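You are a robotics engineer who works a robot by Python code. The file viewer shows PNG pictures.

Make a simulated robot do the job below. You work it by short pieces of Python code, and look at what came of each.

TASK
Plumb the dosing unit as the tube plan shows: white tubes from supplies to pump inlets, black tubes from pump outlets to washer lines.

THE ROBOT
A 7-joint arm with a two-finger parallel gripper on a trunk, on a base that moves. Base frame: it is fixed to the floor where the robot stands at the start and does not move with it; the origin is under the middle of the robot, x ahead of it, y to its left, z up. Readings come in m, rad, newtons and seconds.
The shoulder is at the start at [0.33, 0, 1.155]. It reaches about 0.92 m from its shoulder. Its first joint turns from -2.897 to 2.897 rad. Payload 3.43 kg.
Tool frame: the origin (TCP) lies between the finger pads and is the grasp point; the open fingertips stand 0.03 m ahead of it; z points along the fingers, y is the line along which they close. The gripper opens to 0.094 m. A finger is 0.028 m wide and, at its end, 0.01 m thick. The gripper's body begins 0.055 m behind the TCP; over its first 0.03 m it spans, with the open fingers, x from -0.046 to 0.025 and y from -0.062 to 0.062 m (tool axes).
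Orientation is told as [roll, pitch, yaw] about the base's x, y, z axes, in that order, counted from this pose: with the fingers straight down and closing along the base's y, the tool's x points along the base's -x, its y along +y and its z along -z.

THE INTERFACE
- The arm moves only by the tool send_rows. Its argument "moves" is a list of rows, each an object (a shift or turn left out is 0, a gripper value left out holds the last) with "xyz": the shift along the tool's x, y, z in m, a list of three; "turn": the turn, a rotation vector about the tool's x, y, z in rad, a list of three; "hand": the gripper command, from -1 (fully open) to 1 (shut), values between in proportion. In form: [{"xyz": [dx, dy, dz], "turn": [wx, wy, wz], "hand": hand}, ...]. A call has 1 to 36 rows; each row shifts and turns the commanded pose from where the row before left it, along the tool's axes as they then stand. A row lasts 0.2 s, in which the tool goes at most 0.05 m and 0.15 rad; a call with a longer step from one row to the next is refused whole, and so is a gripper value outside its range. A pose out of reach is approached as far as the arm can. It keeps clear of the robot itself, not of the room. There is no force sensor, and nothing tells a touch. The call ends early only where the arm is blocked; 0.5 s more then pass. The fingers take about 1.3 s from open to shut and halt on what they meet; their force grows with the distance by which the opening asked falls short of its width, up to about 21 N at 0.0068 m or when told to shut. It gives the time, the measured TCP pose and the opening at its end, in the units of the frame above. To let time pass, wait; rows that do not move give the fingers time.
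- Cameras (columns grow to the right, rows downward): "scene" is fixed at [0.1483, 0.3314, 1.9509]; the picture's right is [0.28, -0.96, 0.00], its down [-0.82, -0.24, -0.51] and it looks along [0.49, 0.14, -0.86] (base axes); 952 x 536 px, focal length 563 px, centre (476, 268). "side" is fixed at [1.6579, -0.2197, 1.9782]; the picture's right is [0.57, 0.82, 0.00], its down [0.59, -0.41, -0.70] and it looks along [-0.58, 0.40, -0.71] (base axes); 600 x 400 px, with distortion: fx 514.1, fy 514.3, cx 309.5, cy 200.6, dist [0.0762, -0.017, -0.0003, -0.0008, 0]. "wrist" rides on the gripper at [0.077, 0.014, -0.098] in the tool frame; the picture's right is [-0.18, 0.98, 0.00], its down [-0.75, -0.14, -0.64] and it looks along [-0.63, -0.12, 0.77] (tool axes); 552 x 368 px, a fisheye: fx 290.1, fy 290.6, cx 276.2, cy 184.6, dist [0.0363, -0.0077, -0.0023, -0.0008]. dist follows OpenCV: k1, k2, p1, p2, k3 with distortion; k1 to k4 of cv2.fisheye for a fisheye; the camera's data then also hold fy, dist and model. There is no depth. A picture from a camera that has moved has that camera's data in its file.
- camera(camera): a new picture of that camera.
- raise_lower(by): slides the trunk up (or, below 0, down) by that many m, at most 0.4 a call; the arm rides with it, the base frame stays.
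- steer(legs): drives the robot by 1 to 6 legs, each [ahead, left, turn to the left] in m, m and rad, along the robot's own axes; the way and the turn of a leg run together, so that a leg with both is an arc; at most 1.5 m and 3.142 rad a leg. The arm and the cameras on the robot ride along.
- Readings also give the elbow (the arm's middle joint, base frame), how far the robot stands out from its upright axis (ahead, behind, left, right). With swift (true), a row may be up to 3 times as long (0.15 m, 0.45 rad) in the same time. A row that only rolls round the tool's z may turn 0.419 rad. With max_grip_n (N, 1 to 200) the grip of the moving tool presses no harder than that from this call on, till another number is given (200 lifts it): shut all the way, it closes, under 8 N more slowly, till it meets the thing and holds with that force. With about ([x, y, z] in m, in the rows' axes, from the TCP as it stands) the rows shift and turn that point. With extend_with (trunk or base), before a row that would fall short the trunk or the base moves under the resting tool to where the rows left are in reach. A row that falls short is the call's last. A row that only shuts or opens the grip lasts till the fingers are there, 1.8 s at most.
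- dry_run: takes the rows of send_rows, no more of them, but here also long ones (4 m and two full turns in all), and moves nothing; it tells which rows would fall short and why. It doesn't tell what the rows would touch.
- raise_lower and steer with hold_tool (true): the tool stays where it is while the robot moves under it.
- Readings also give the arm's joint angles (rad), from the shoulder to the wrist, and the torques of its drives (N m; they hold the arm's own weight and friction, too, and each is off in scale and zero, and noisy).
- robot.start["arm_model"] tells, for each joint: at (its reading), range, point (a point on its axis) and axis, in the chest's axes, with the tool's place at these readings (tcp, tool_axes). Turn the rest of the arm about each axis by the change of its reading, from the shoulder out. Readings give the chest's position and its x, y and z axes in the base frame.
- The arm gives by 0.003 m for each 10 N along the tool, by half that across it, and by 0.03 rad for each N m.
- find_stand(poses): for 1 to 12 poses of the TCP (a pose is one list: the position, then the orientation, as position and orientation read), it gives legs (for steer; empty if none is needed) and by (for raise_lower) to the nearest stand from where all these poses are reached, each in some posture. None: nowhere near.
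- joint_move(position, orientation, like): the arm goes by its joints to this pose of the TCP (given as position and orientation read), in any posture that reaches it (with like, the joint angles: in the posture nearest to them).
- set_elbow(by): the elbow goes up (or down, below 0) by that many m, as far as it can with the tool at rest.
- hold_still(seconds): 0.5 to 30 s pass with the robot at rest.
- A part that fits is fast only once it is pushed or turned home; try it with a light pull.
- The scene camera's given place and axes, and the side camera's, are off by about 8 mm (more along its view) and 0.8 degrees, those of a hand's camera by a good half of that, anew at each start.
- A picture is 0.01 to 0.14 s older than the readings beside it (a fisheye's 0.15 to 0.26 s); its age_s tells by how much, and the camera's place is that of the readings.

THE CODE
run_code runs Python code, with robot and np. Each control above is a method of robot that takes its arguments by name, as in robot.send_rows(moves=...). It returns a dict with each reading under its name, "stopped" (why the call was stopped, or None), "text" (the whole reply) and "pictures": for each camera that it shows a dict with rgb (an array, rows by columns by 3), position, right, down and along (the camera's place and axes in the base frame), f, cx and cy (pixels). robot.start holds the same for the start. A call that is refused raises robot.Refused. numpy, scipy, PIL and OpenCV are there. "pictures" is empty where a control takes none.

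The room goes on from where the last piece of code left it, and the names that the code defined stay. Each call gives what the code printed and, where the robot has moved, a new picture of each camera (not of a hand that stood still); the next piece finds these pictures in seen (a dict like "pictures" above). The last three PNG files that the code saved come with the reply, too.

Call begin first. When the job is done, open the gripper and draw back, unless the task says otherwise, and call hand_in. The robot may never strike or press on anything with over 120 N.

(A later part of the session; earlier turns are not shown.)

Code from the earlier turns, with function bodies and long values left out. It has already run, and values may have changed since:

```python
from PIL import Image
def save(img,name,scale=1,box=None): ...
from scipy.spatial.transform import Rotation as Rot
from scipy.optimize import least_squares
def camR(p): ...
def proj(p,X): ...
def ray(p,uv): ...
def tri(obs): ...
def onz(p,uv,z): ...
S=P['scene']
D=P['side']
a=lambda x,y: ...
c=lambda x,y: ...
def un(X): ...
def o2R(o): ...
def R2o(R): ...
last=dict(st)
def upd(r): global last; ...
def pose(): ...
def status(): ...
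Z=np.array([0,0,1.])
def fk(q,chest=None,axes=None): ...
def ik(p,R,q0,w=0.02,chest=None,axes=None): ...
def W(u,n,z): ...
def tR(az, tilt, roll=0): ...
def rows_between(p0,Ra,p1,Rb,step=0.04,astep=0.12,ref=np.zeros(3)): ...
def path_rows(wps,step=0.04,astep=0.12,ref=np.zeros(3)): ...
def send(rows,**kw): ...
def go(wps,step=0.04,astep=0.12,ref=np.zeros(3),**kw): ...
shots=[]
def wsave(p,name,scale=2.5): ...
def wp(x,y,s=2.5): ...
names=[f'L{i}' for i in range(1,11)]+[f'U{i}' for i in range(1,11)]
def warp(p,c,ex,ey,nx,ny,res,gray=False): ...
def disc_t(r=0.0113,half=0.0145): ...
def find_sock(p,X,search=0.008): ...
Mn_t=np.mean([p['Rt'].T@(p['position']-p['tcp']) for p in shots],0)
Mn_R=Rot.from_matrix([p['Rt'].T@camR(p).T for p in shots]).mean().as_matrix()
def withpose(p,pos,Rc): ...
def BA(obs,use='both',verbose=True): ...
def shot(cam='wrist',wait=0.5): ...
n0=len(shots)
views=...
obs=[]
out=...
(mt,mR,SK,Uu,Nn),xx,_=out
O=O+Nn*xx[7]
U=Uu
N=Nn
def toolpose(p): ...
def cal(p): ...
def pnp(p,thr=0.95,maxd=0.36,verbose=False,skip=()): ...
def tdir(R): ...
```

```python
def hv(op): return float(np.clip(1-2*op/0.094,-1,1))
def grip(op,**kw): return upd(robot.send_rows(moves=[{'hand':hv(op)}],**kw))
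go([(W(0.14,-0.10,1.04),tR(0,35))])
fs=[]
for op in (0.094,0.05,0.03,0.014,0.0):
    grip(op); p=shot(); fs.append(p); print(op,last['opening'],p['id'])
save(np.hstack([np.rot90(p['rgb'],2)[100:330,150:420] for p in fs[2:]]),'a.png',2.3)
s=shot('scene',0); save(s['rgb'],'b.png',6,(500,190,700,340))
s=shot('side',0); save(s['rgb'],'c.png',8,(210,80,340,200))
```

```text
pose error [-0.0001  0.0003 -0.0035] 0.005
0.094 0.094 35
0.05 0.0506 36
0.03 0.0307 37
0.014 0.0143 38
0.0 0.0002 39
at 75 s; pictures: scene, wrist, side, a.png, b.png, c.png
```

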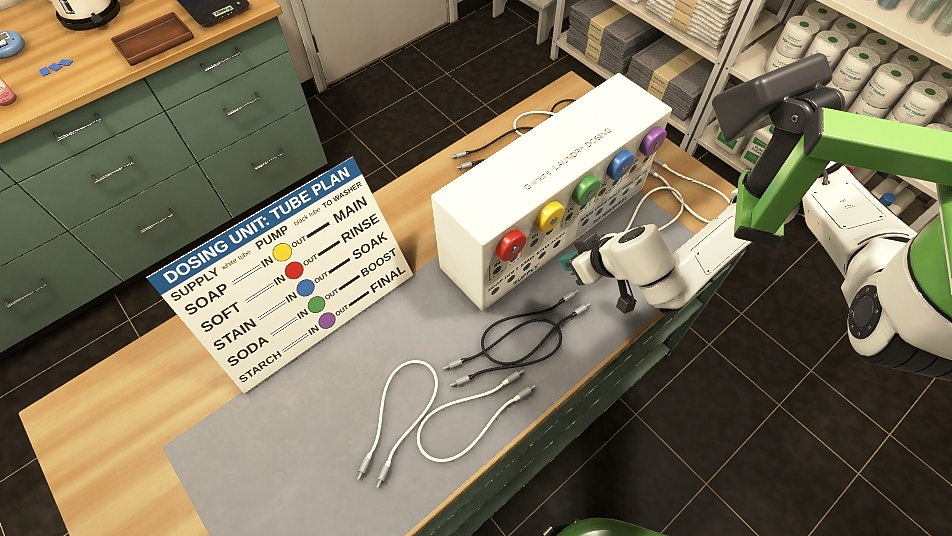

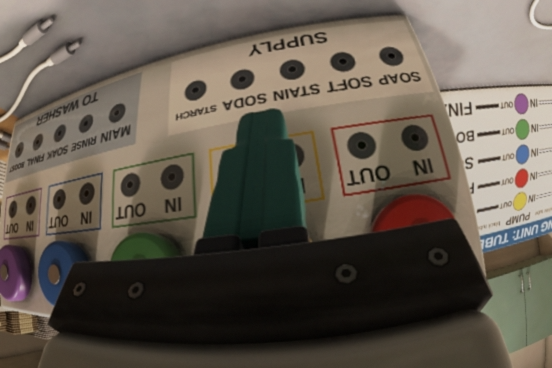

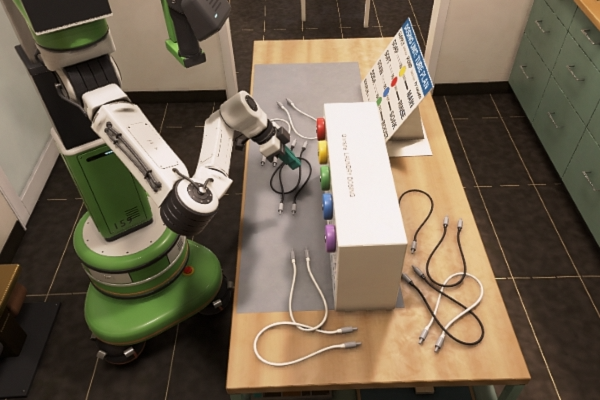

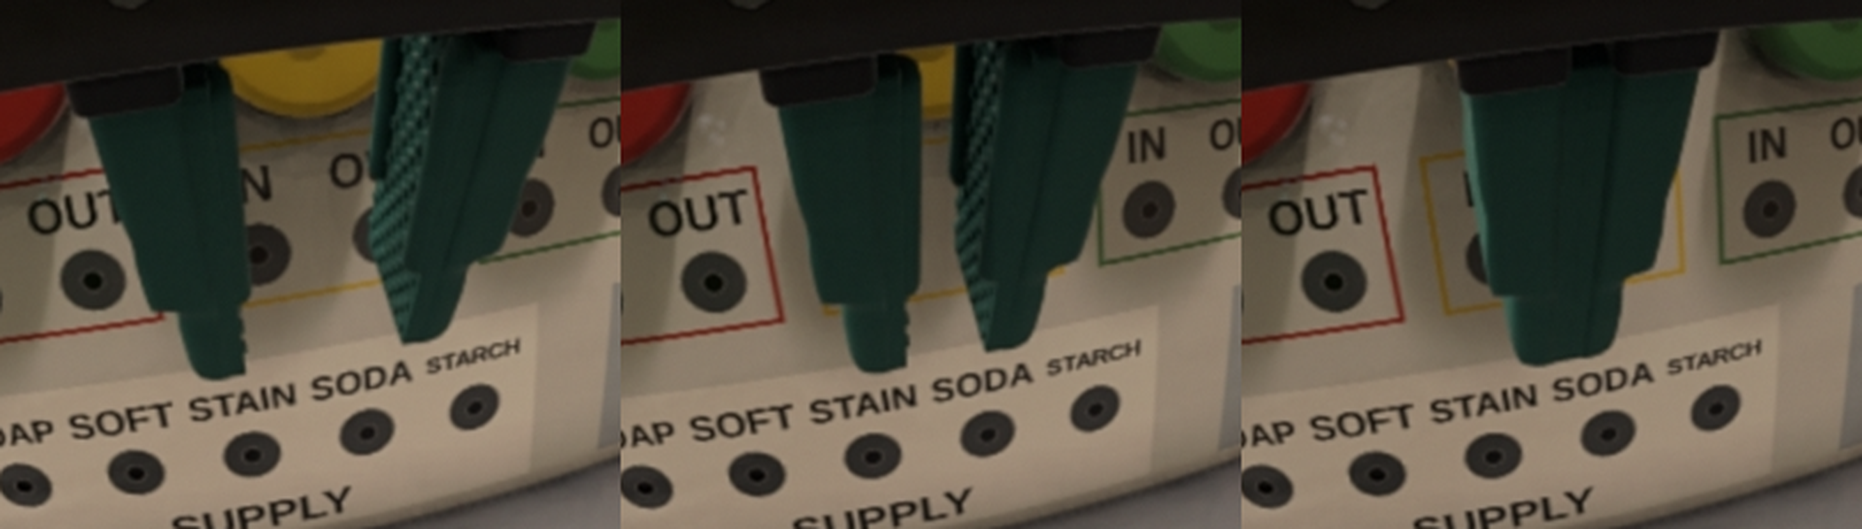

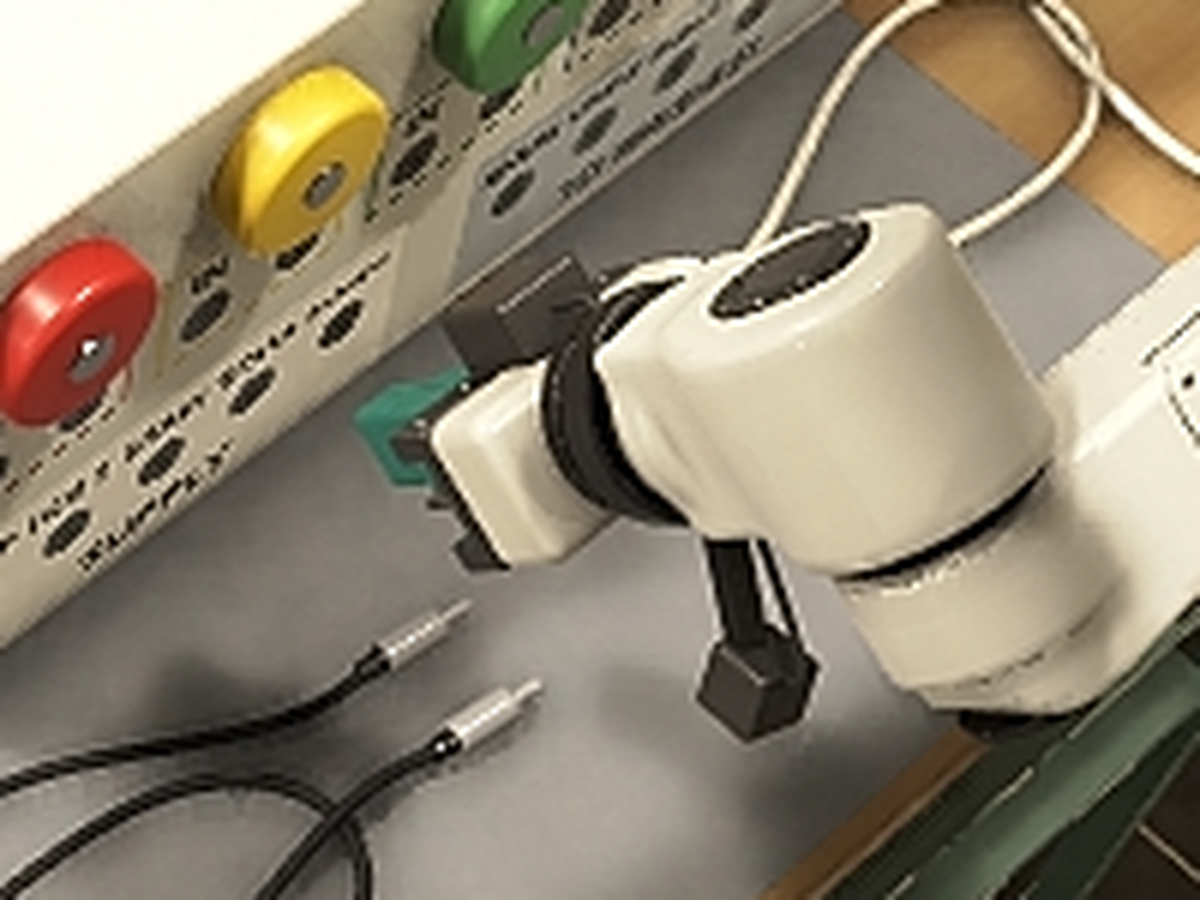

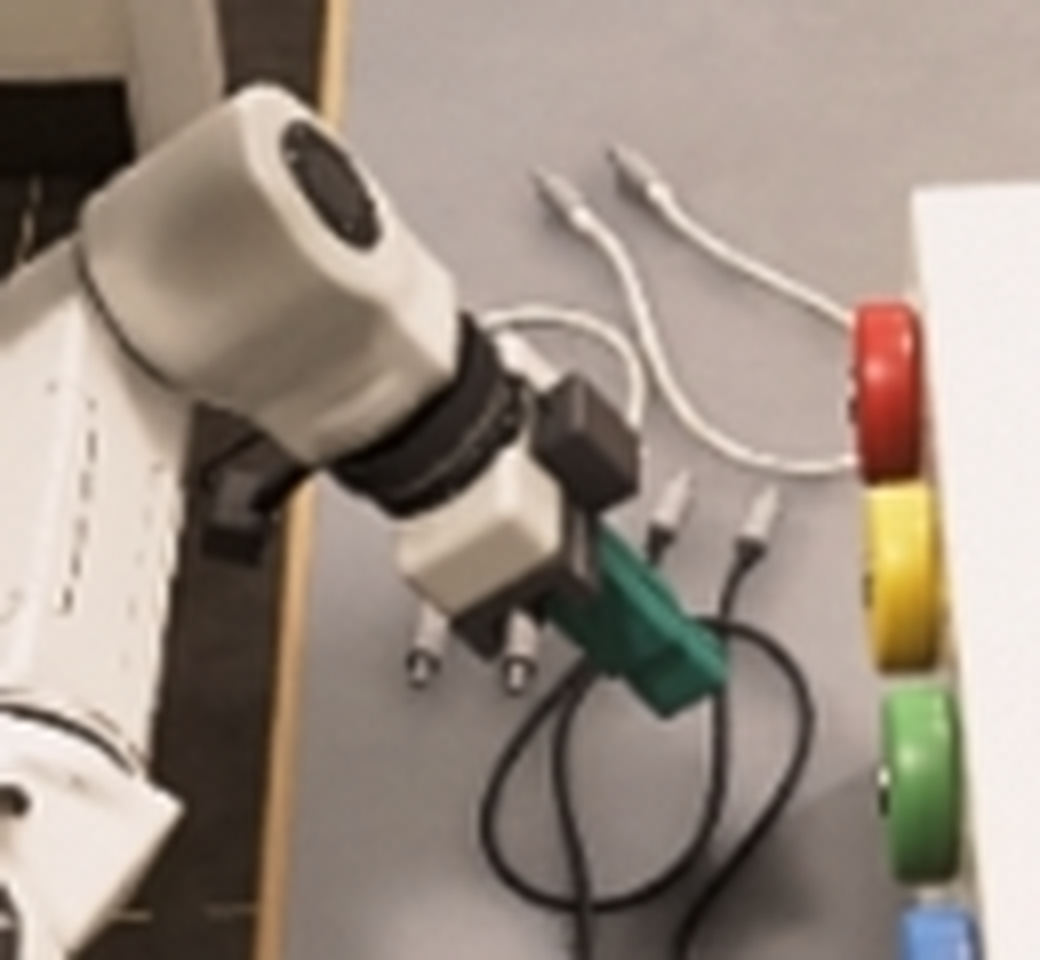

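```python
from PIL import ImageDraw
def toolcam(p): return withpose(p,mt,mR)
def grid_img(im,x0,y0,res,step,sx=1,sy=1,lab=1000):
    # x0,y0: coordinate of the image centre; sx,sy: sign of axes
    I=Image.fromarray(np.clip(im,0,255).astype(np.uint8)).convert('RGB'); d=ImageDraw.Draw(I,'RGBA'); w,h=I.size
    for k in range(int(np.floor((x0-w*res/2)/step)),int((x0+w*res/2)/step)+2):
        px=(w-1)/2+sx*(k*step-x0)/res; d.line([(px,0),(px,h)],fill=(0,255,255,60)); d.text((px+2,2),f'{k*step*lab:.0f}',fill=(255,0,0,255))
    for k in range(int(np.floor((y0-h*res/2)/step)),int((y0+h*res/2)/step)+2):
        py=(h-1)/2+sy*(k*step-y0)/res; d.line([(0,py),(w,py)],fill=(0,255,255,60)); d.text((2,py+2),f'{k*step*lab:.0f}',fill=(255,0,0,255))
    return np.array(I)
tc=toolcam(fs[0]); ex=np.array([1.,0,0]);ey=np.array([0,1.,0]);ez=np.array([0,0,1.])
a1=grid_img(warp(tc,np.array([0,-0.047,0]),ex,ez,500,800,0.000125)*1.8,0,0,0.000125,0.01)
a2=grid_img(warp(tc,np.array([0,0.047,0]),ex,ez,500,800,0.000125)*1.8,0,0,0.000125,0.01)
tc=toolcam(fs[3]); a3=grid_img(warp(tc,np.array([0.014,0,0]),ey,ez,600,800,0.000125)*1.8,0,0,0.000125,0.01)
save(np.hstack([a1,a2,a3]),'a.png')
grip(0.094)
tv=[]
for u,n,z,az,t in [(0.20,-0.14,1.0,-90,0),(0.20,-0.14,0.95,-90,10),(0.22,-0.12,0.96,-45,10)]:
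    go([(W(u,n,z),tR(az,t))]); p=shot(); tv.append(p); status()
wsave(tv[0],'b.png');wsave(tv[1],'c.png')
```

```text
t 80.6 un [ 0.1986 -0.1391  0.9995] o [-0.001, -0.006, -0.562] open 0.0939 q [ 0.09  0.98 -1.75  2.29  1.01 -1.83  2.74] elbow [ 0.4605 -0.35    1.1432] chest [ 0.2052 -0.5254  1.3541]
  pose error [ 0.0011 -0.002   0.0002] 0.009
t 82.0 un [ 0.201  -0.142   0.9504] o [0.003, -0.166, -0.561] open 0.0939 q [ 0.02  0.98 -1.9   2.2   0.85 -1.84  2.79] elbow [ 0.4432 -0.3395  1.137 ] chest [ 0.2052 -0.5253  1.3542]
t 84.3 un [ 0.2205 -0.1198  0.9602] o [-0.007, -0.177, 0.22] open 0.0939 q [ 0.04  1.19 -2.01  2.22  0.86 -1.58  2.09] elbow [ 0.4826 -0.3273  1.2026] chest [ 0.2065 -0.5253  1.3535]
at 84 s; pictures: scene, wrist, side, a.png, b.png, c.png
```

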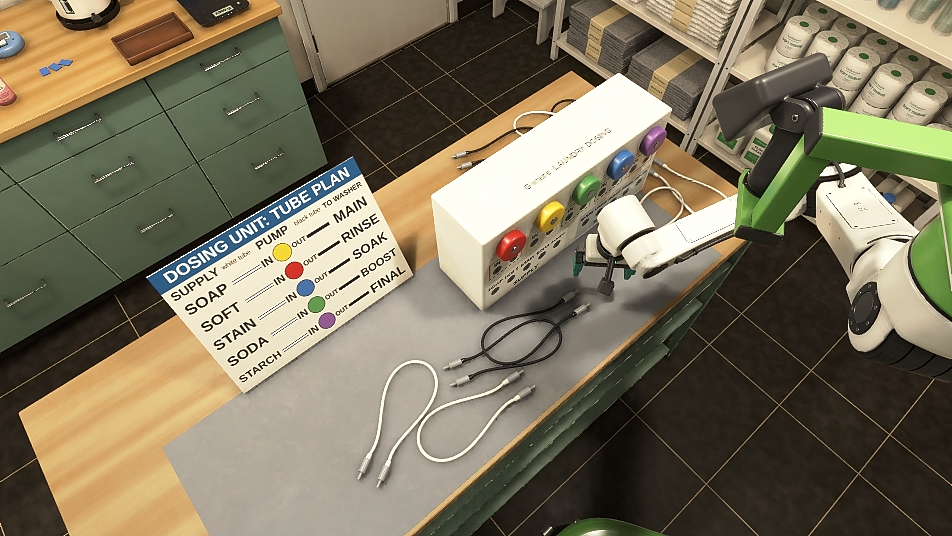

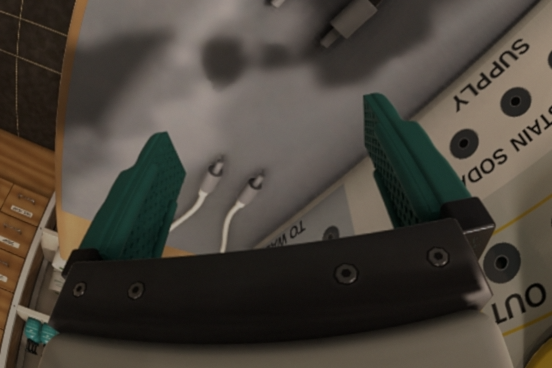

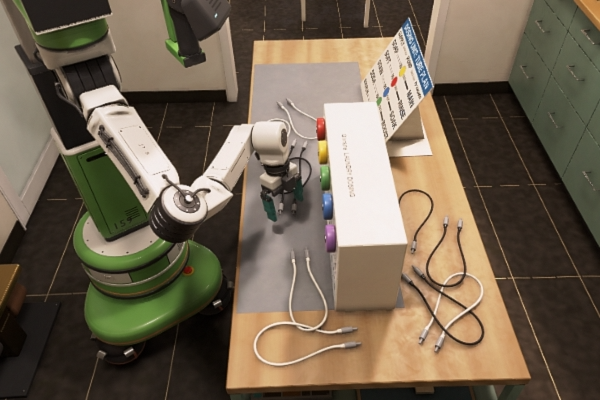

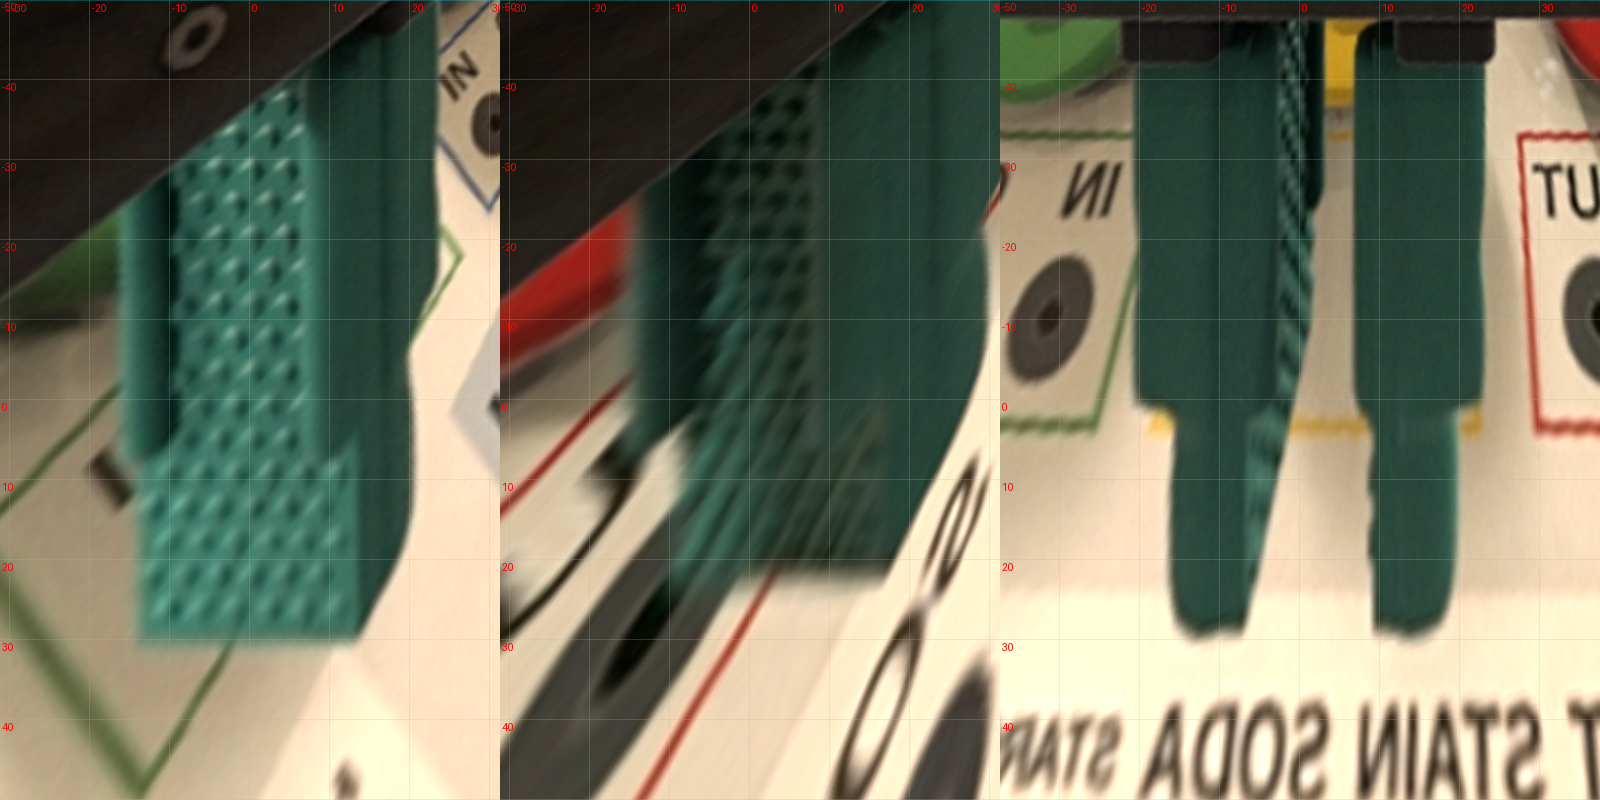

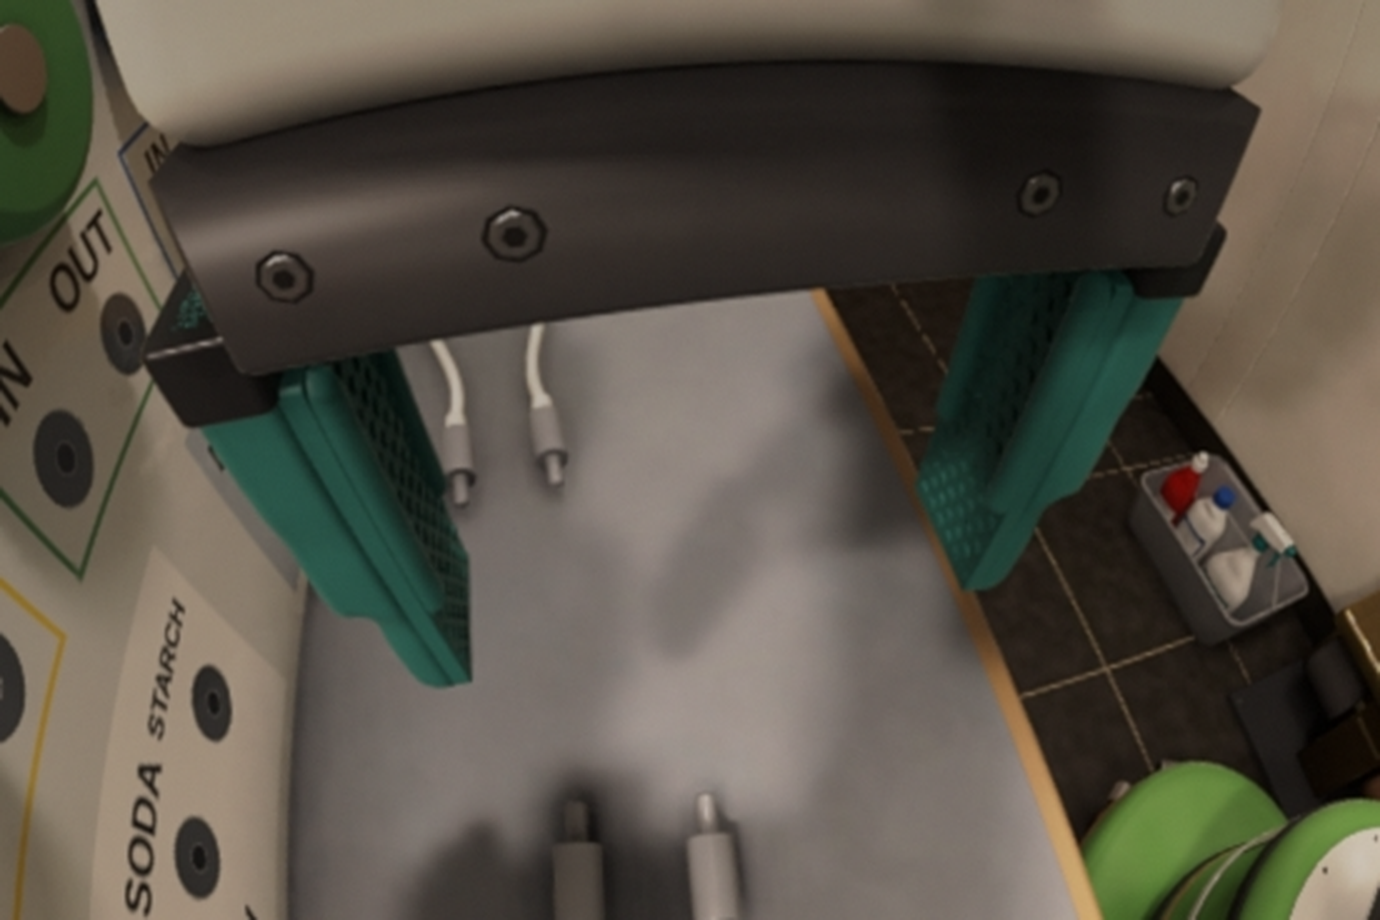

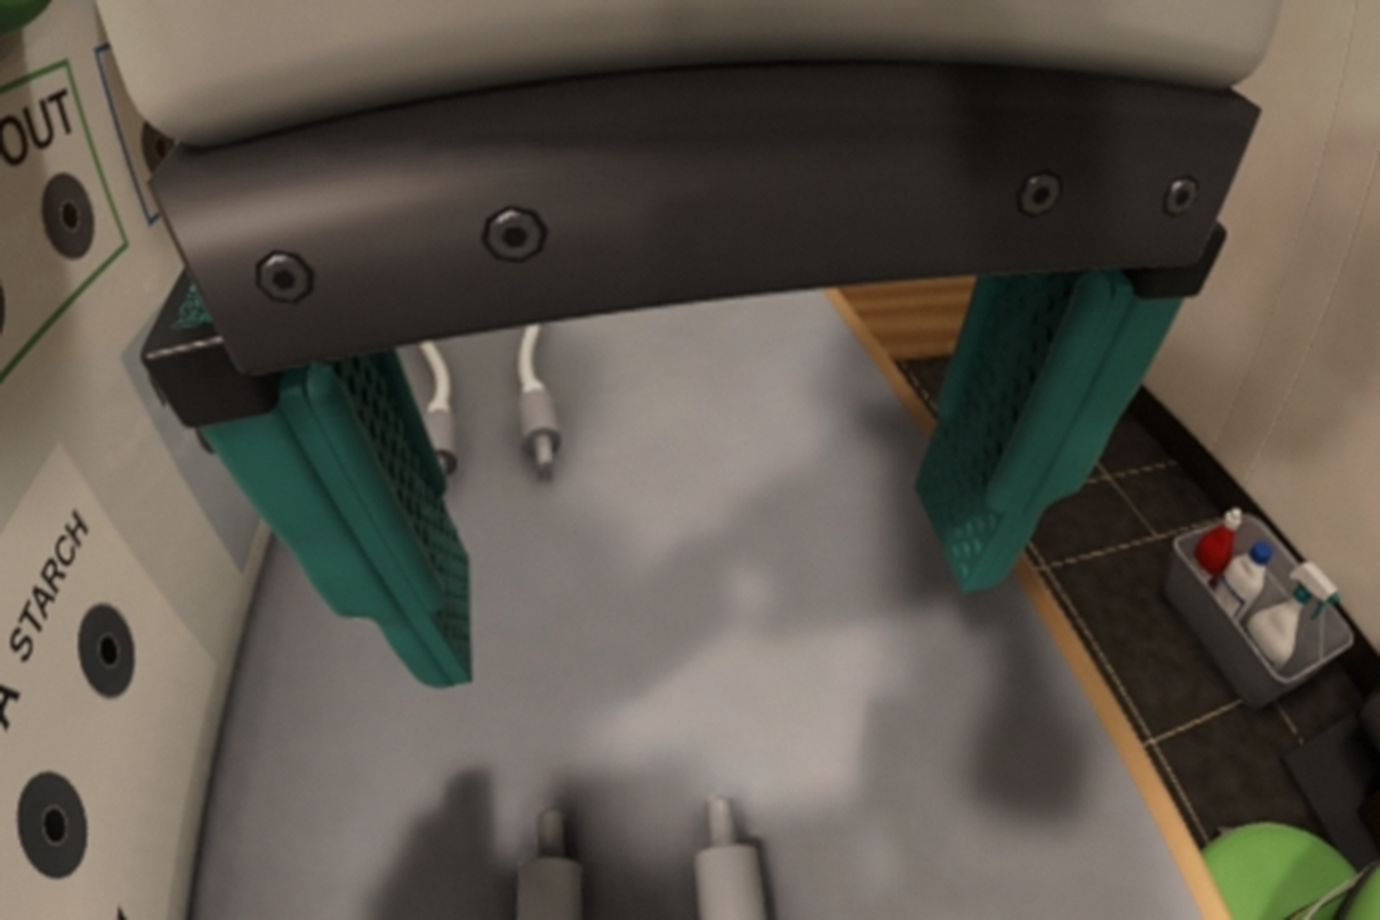

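```python
tc=toolcam(fs[0])
FC=np.array([[0.014,0.047,0.03],[-0.014,0.047,0.03],[0.014,-0.047,0.03],[-0.014,-0.047,0.03]])
FCpx=np.array([wp(471,680),wp(468,553),wp(966,590),wp(917,485)])
print(proj(tc,FC)-FCpx)
def rs(d): return (proj(withpose(tc,mt+d,mR),FC)-FCpx).ravel()
s=least_squares(rs,np.zeros(3)); print(s.x,s.fun)
for u,n,z,az,t in [(0.13,-0.14,0.97,-90,0),(0.13,-0.15,0.95,-30,0),(0.12,-0.12,0.97,20,0)]:
    go([(W(u,n,z),tR(az,t))]); p=shot(); tv.append(p); status()
ims=[grid_img(warp(pnp(p),W(0.14,-0.14,0.877),U,-N,560,560,0.0002)*1.3,0.14,-0.14,0.0002,0.01,1,-1) for p in tv]
save(np.vstack([np.hstack(ims[:3]),np.hstack(ims[3:])]),'a.png')
```

```text
[[-4.1973 -0.9519]
 [-3.4693 -1.1153]
 [ 0.9979 -1.1182]
 [ 1.4076  0.2336]]
[-0.0013 -0.001   0.0031] [-0.4636 -1.0288 -0.1079 -0.0614 -0.1122 -0.4664  0.8603  1.7751]
t 86.5 un [ 0.1303 -0.1404  0.9688] o [0.004, 0.002, -0.562] open 0.0939 q [-0.08  0.92 -1.79  2.22  0.92 -1.8   2.86] elbow [ 0.4176 -0.3241  1.1197] chest [ 0.2065 -0.5253  1.3531]
t 89.2 un [ 0.1287 -0.1495  0.9508] o [0.0, 0.001, 0.485] open 0.0939 q [-0.11  1.12 -1.96  2.22  0.99 -1.57  1.94] elbow [ 0.4382 -0.2932  1.1785] chest [ 0.2065 -0.5253  1.3538]
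t 91.6 un [ 0.1217 -0.1209  0.9705] o [-0.001, 0.002, 1.36] open 0.0939 q [-0.23  1.31 -1.96  2.17  1.13 -1.41  1.12] elbow [ 0.4304 -0.2496  1.2411] chest [ 0.2059 -0.5264  1.3527]
at 92 s; pictures: scene, wrist, side, a.png
```

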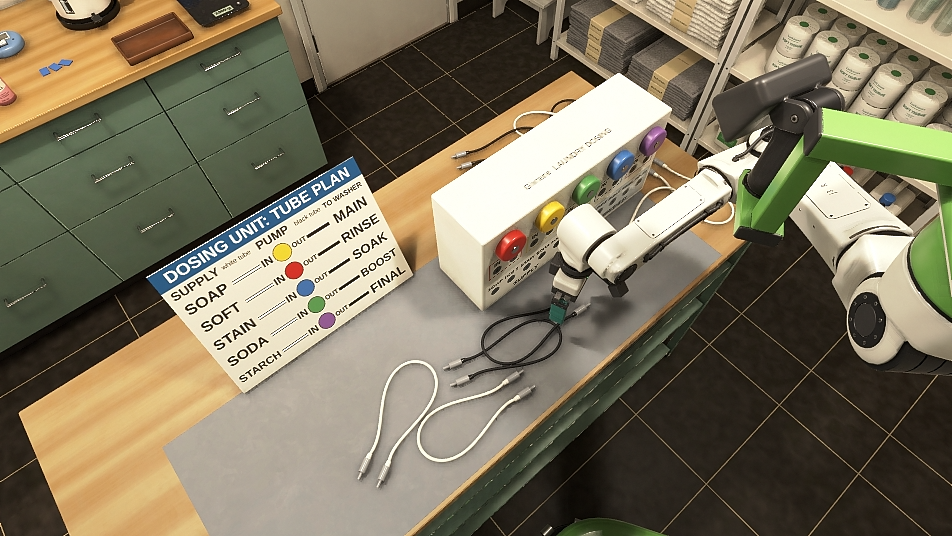

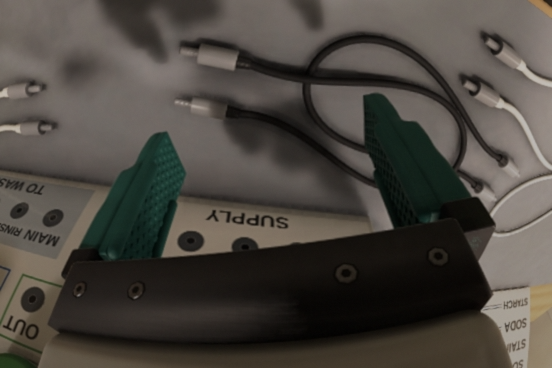

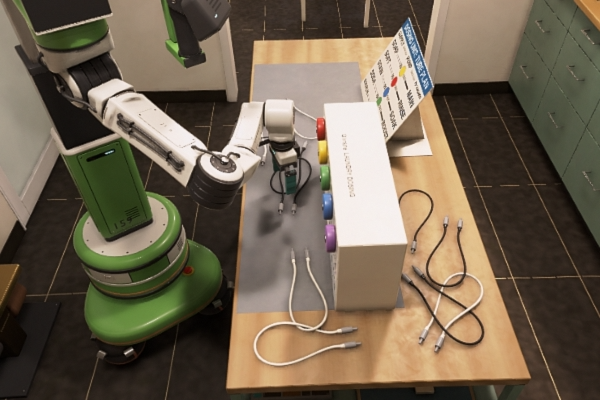

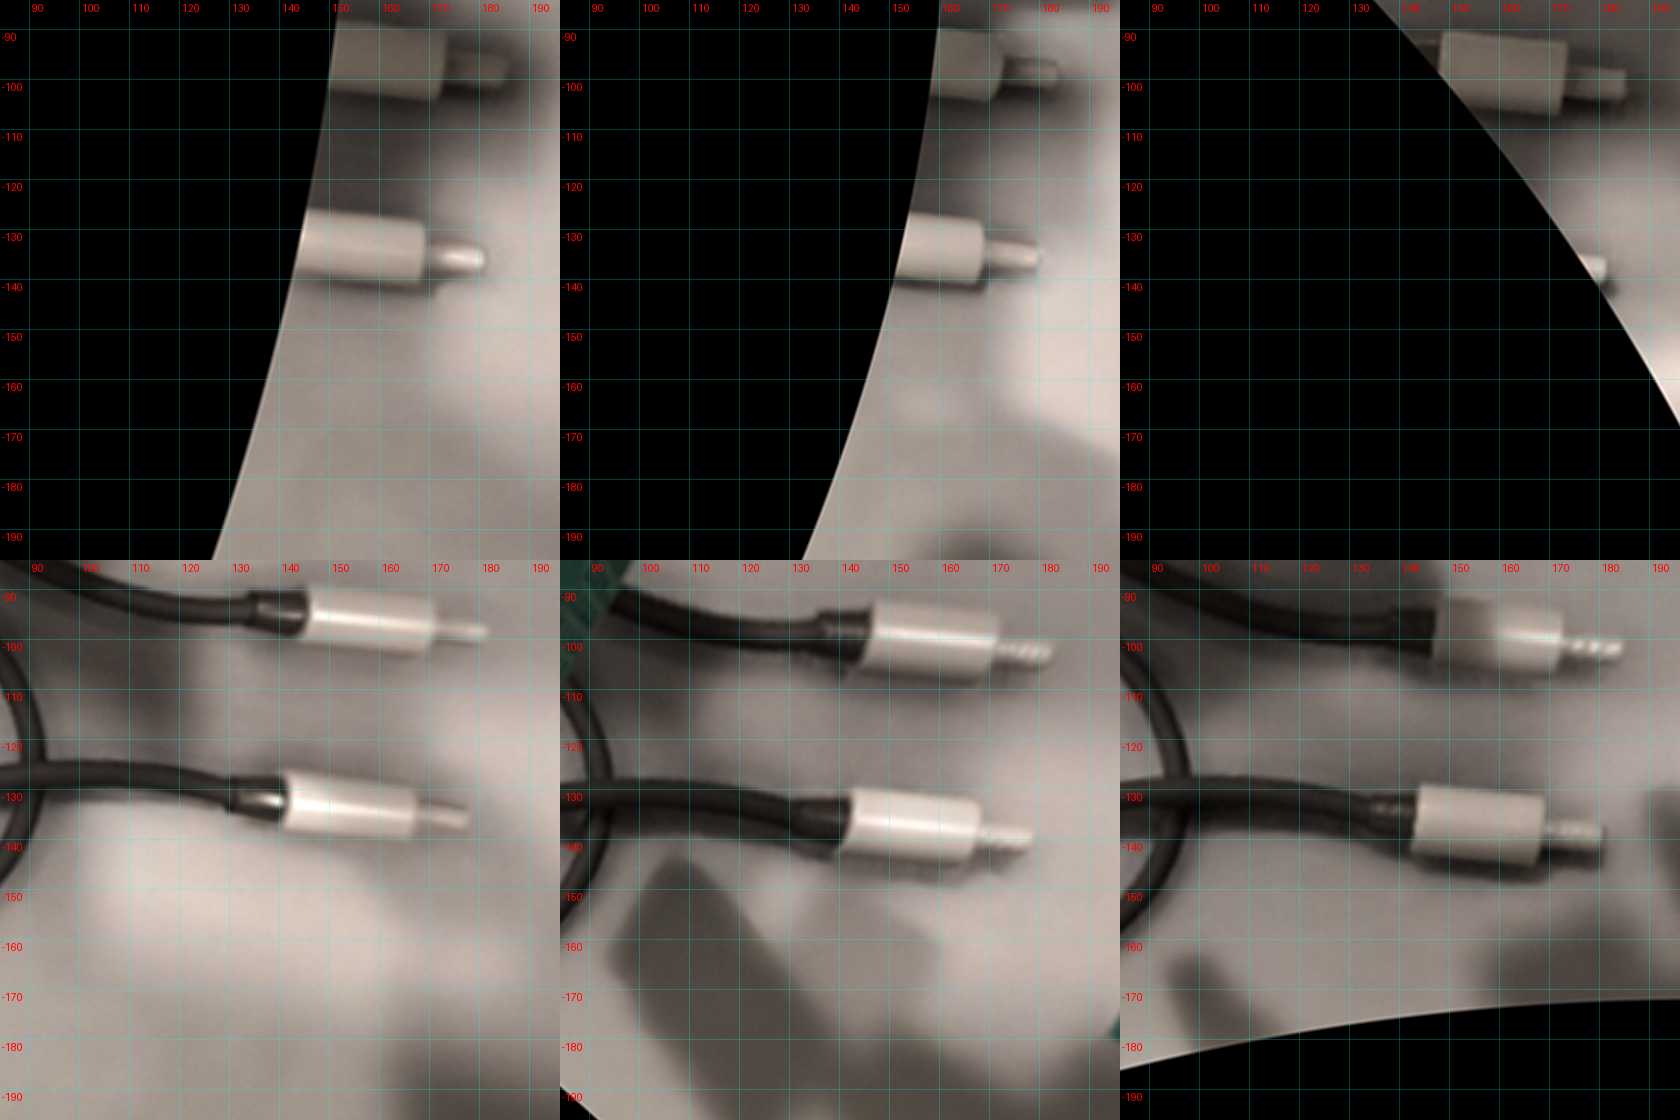

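```python
obs2=list(obs)
for p in tv+fs[:1]:
    q=cal(p)
    for k in names:
        f=find_sock(q,SK[k],0.006)
        if f and f[1]>0.96 and np.linalg.norm(SK[k]-q['position'])<0.33: obs2.append((p['id'],k,f[0]))
print(len(obs),len(obs2))
out2=BA(obs2,'both')
print(out2[0][0],mt)
tips=[(0.181,-0.136),(0.1805,-0.135),None,(0.1775,-0.136),(0.1785,-0.1395),(0.181,-0.1385)]
o=[]
for p,t in zip(tv,tips):
    if t: q=pnp(p); o.append((q,proj(q,W(t[0],t[1],0.877))[0]))
X,res=tri(o); print(un(X),res)
tips=[(0.1855,-0.0985),(0.184,-0.099),(0.1852,-0.101),(0.1815,-0.0988),(0.1825,-0.1025),(0.1842,-0.1018)]
o=[]
for p,t in zip(tv,tips):
    if t: q=pnp(p); o.append((q,proj(q,W(t[0],t[1],0.877))[0]))
X,res=tri(o); print(un(X),res)
save(grid_img(warp(pnp(shots[24]),W(0.13,0,0.96),U,-Z,1400,1100,0.0002)*1.3,0.13,0.96,0.0002,0.01,1,-1),'a.png')
```

```text
104 123
both px rms 0.04692976018220408 tcp res [0.0006 0.0007 0.0005 0.0009 0.0008 0.0009] cam res [0.0005 0.0006 0.0006 0.0011 0.001  0.0008]
[-0.0065  0.0032  0.0063 -0.0074  0.0011  0.0097  0.0005 -0.0001  0.9165  0.9965  0.0318  0.045   0.045   0.0349  0.1     0.0439]
 sd [0.0003 0.0003 0.0005 0.001  0.0013 0.0007 0.0013 0.0004 0.0005 0.0005 0.0004 0.0001 0.0001 0.0004 0.0001 0.0001]
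[ 0.0701  0.0185 -0.0916] [ 0.0702  0.0189 -0.0915]
[ 0.1834 -0.1363  0.8686] [0.0004, 0.0008, 0.0006, 0.0002, 0.0002]
[ 0.1873 -0.0977  0.8688] [0.0004, 0.0003, 0.0001, 0.0003, 0.0003, 0.0005]
at 92 s; pictures: a.png
```

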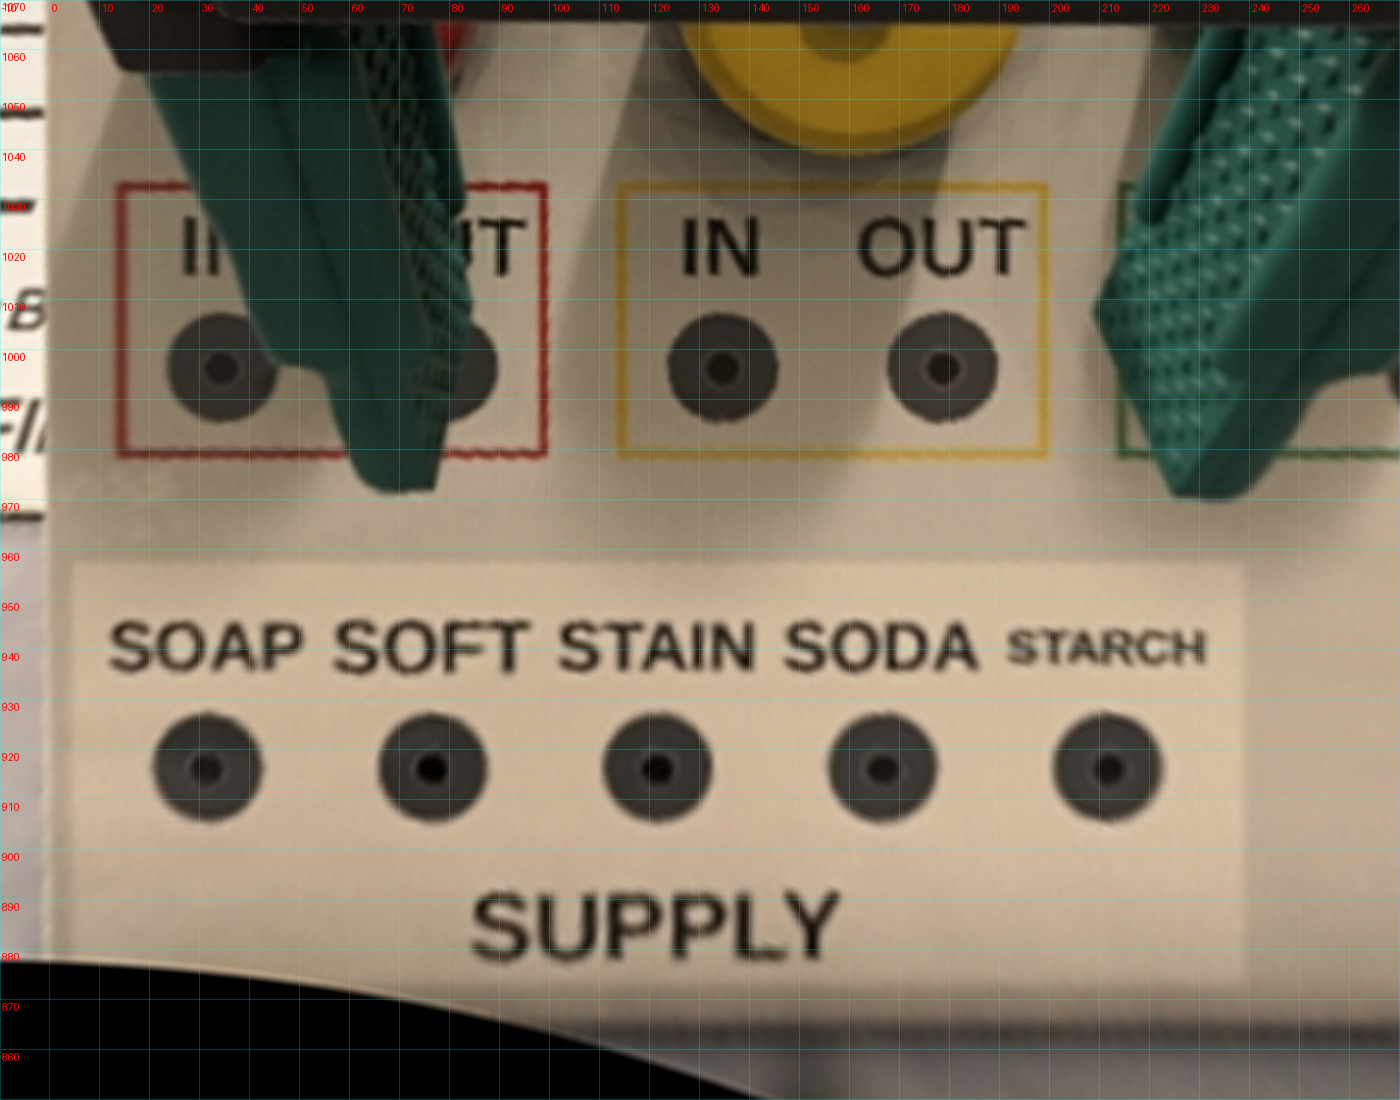

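```python
(mt,mR,SK,Uu,Nn),xx,_=out2
O=O+Nn*xx[7]; U=Uu; N=Nn
ZP=0.8687; ZT=0.862
sa=lambda x,y:(420+(x+.5)/4-.5,70+(y+.5)/4-.5)
sc_=lambda x,y:(200+(x+.5)/3.5-.5,60+(y+.5)/3.5-.5)
Sk={'L1':(300,885),'L2':(364,834),'L3':(426,787),'L4':(487,741),'L5':(546,695),'L6':(659,607),'L7':(715,565),'L8':(769,525),'L9':(822,486),'L10':(873,447),'U1':(308,802),'U3':(455,691),'U5':(595,585),'U7':(727,485),'U9':(853,393)}
def mkcam(p,d): return withpose(p,p['position']+d[:3],Rot.from_rotvec(d[3:]).as_matrix()@camR(p).T)
flat=[((742,720),(372,655)),((798,760),(323,662)),((125,350),(912,553)),((148,393),(864,545))]
flat=[(sa(*a_),sc_(*b_)) for a_,b_ in flat]+[((358,479),sc_(305,133)),((377,488),sc_(270,146)),((535,385.5),sc_(220,371)),((523.5,369.5),sc_(263,371)),((444,368.5),sc_(372,281)),((450,385.5),sc_(334,275))]
def res(x,v=False):
    s=mkcam(S,x[:6]); d=mkcam(D,x[6:12]); dep,top,u0=x[12:15]; u1=0.5136-u0; r=[]
    for k,uv in Sk.items(): r.append(proj(s,SK[k])[0]-sa(*uv))
    for X,ua,uc in [(W(u0,0,top),(250,700),(434,153)),(W(u0,dep,top),(46,503),(617,148)),(W(u1,0,top),(1006,158),(484,652)),(W(u1,dep,top),(797,12),(724,640)),(W(u1,0,ZT),(888,485),(475,876)),(W(0.1873,-0.0977,ZP),(632,885),(328,540)),(W(0.1834,-0.1363,ZP),(680,937),(282,540))]:
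        r.append(proj(s,X)[0]-sa(*ua)); r.append(proj(d,X)[0]-sc_(*uc))
    r.append(proj(s,W(u0,0,ZT))[0]-sa(250,965)); r.append(proj(d,W(u1,dep,ZT))[0]-sc_(684,873))
    for a_,b_ in flat: r.append(proj(d,onz(s,a_,ZP))[0]-b_)
    if v: return np.array(r)
    return np.r_[np.ravel(r)/0.7,x[:3]/0.01,x[3:6]/0.014,x[6:9]/0.01,x[9:12]/0.014]
s=least_squares(res,np.r_[np.zeros(12),0.146,1.122,0],loss='soft_l1',x_scale=0.01); print(s.x); print(res(s.x,True).round(1).T)
dS,dD=s.x[:6],s.x[6:12]
def fix(p):
    if p['f']>550: return mkcam(p,dS)
    if p['f']>500: return mkcam(p,dD)
    return cal(p)
def topmap(p,u0=-0.5,u1=0.75,n0=-0.3,n1=0.45,res=0.0008,z=None,step=0.05,gain=1):
    z=ZP if z is None else z
    return grid_img(warp(fix(p),W((u0+u1)/2,(n0+n1)/2,z),U,-N,int((u1-u0)/res),int((n1-n0)/res),res)*gain,(u0+u1)/2,(n0+n1)/2,res,step,1,-1)
save(topmap(S),'a.png'); save(topmap(D),'b.png')
```

```text
[ 0.0007 -0.0029 -0.0122  0.0098 -0.0072  0.0168 -0.0038 -0.0038 -0.0045 -0.0145 -0.0003  0.0036  0.1468  1.119  -0.0004]
[[-0.2 -0.2 -0.1 -0.2 -0.1  0.3  0.1  0.1  0.   0.1 -0.2  0.1 -0.  -0.1 -0.4  0.9  0.1  0.1 -0.3  0.7  0.1 -0.6  0.3 -0.2 -0.2 -0.3  0.1 -0.6 -0.   0.5 -0.9
   0.1  0.1  0.2 -0.1 -0.2  0.3 -0.2 -0.3  0.2  0.5]
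 [-0.2  0.3  0.2  0.1  0.3  0.4  0.4  0.1 -0.2 -0.2 -0.3 -0.2  0.2  0.6  0.3  0.1  0.3 -0.3 -0.1 -0.2 -0.3  0.2  0.5 -1.8  1.4 -0.6  0.1 -0.7 -0.4  0.8 -0.1
  -0.  -0.4 -0.5 -0.7  0.3 -0.4 -0.6  0.1  0.9  0.5]]
at 92 s; pictures: a.png, b.png
```

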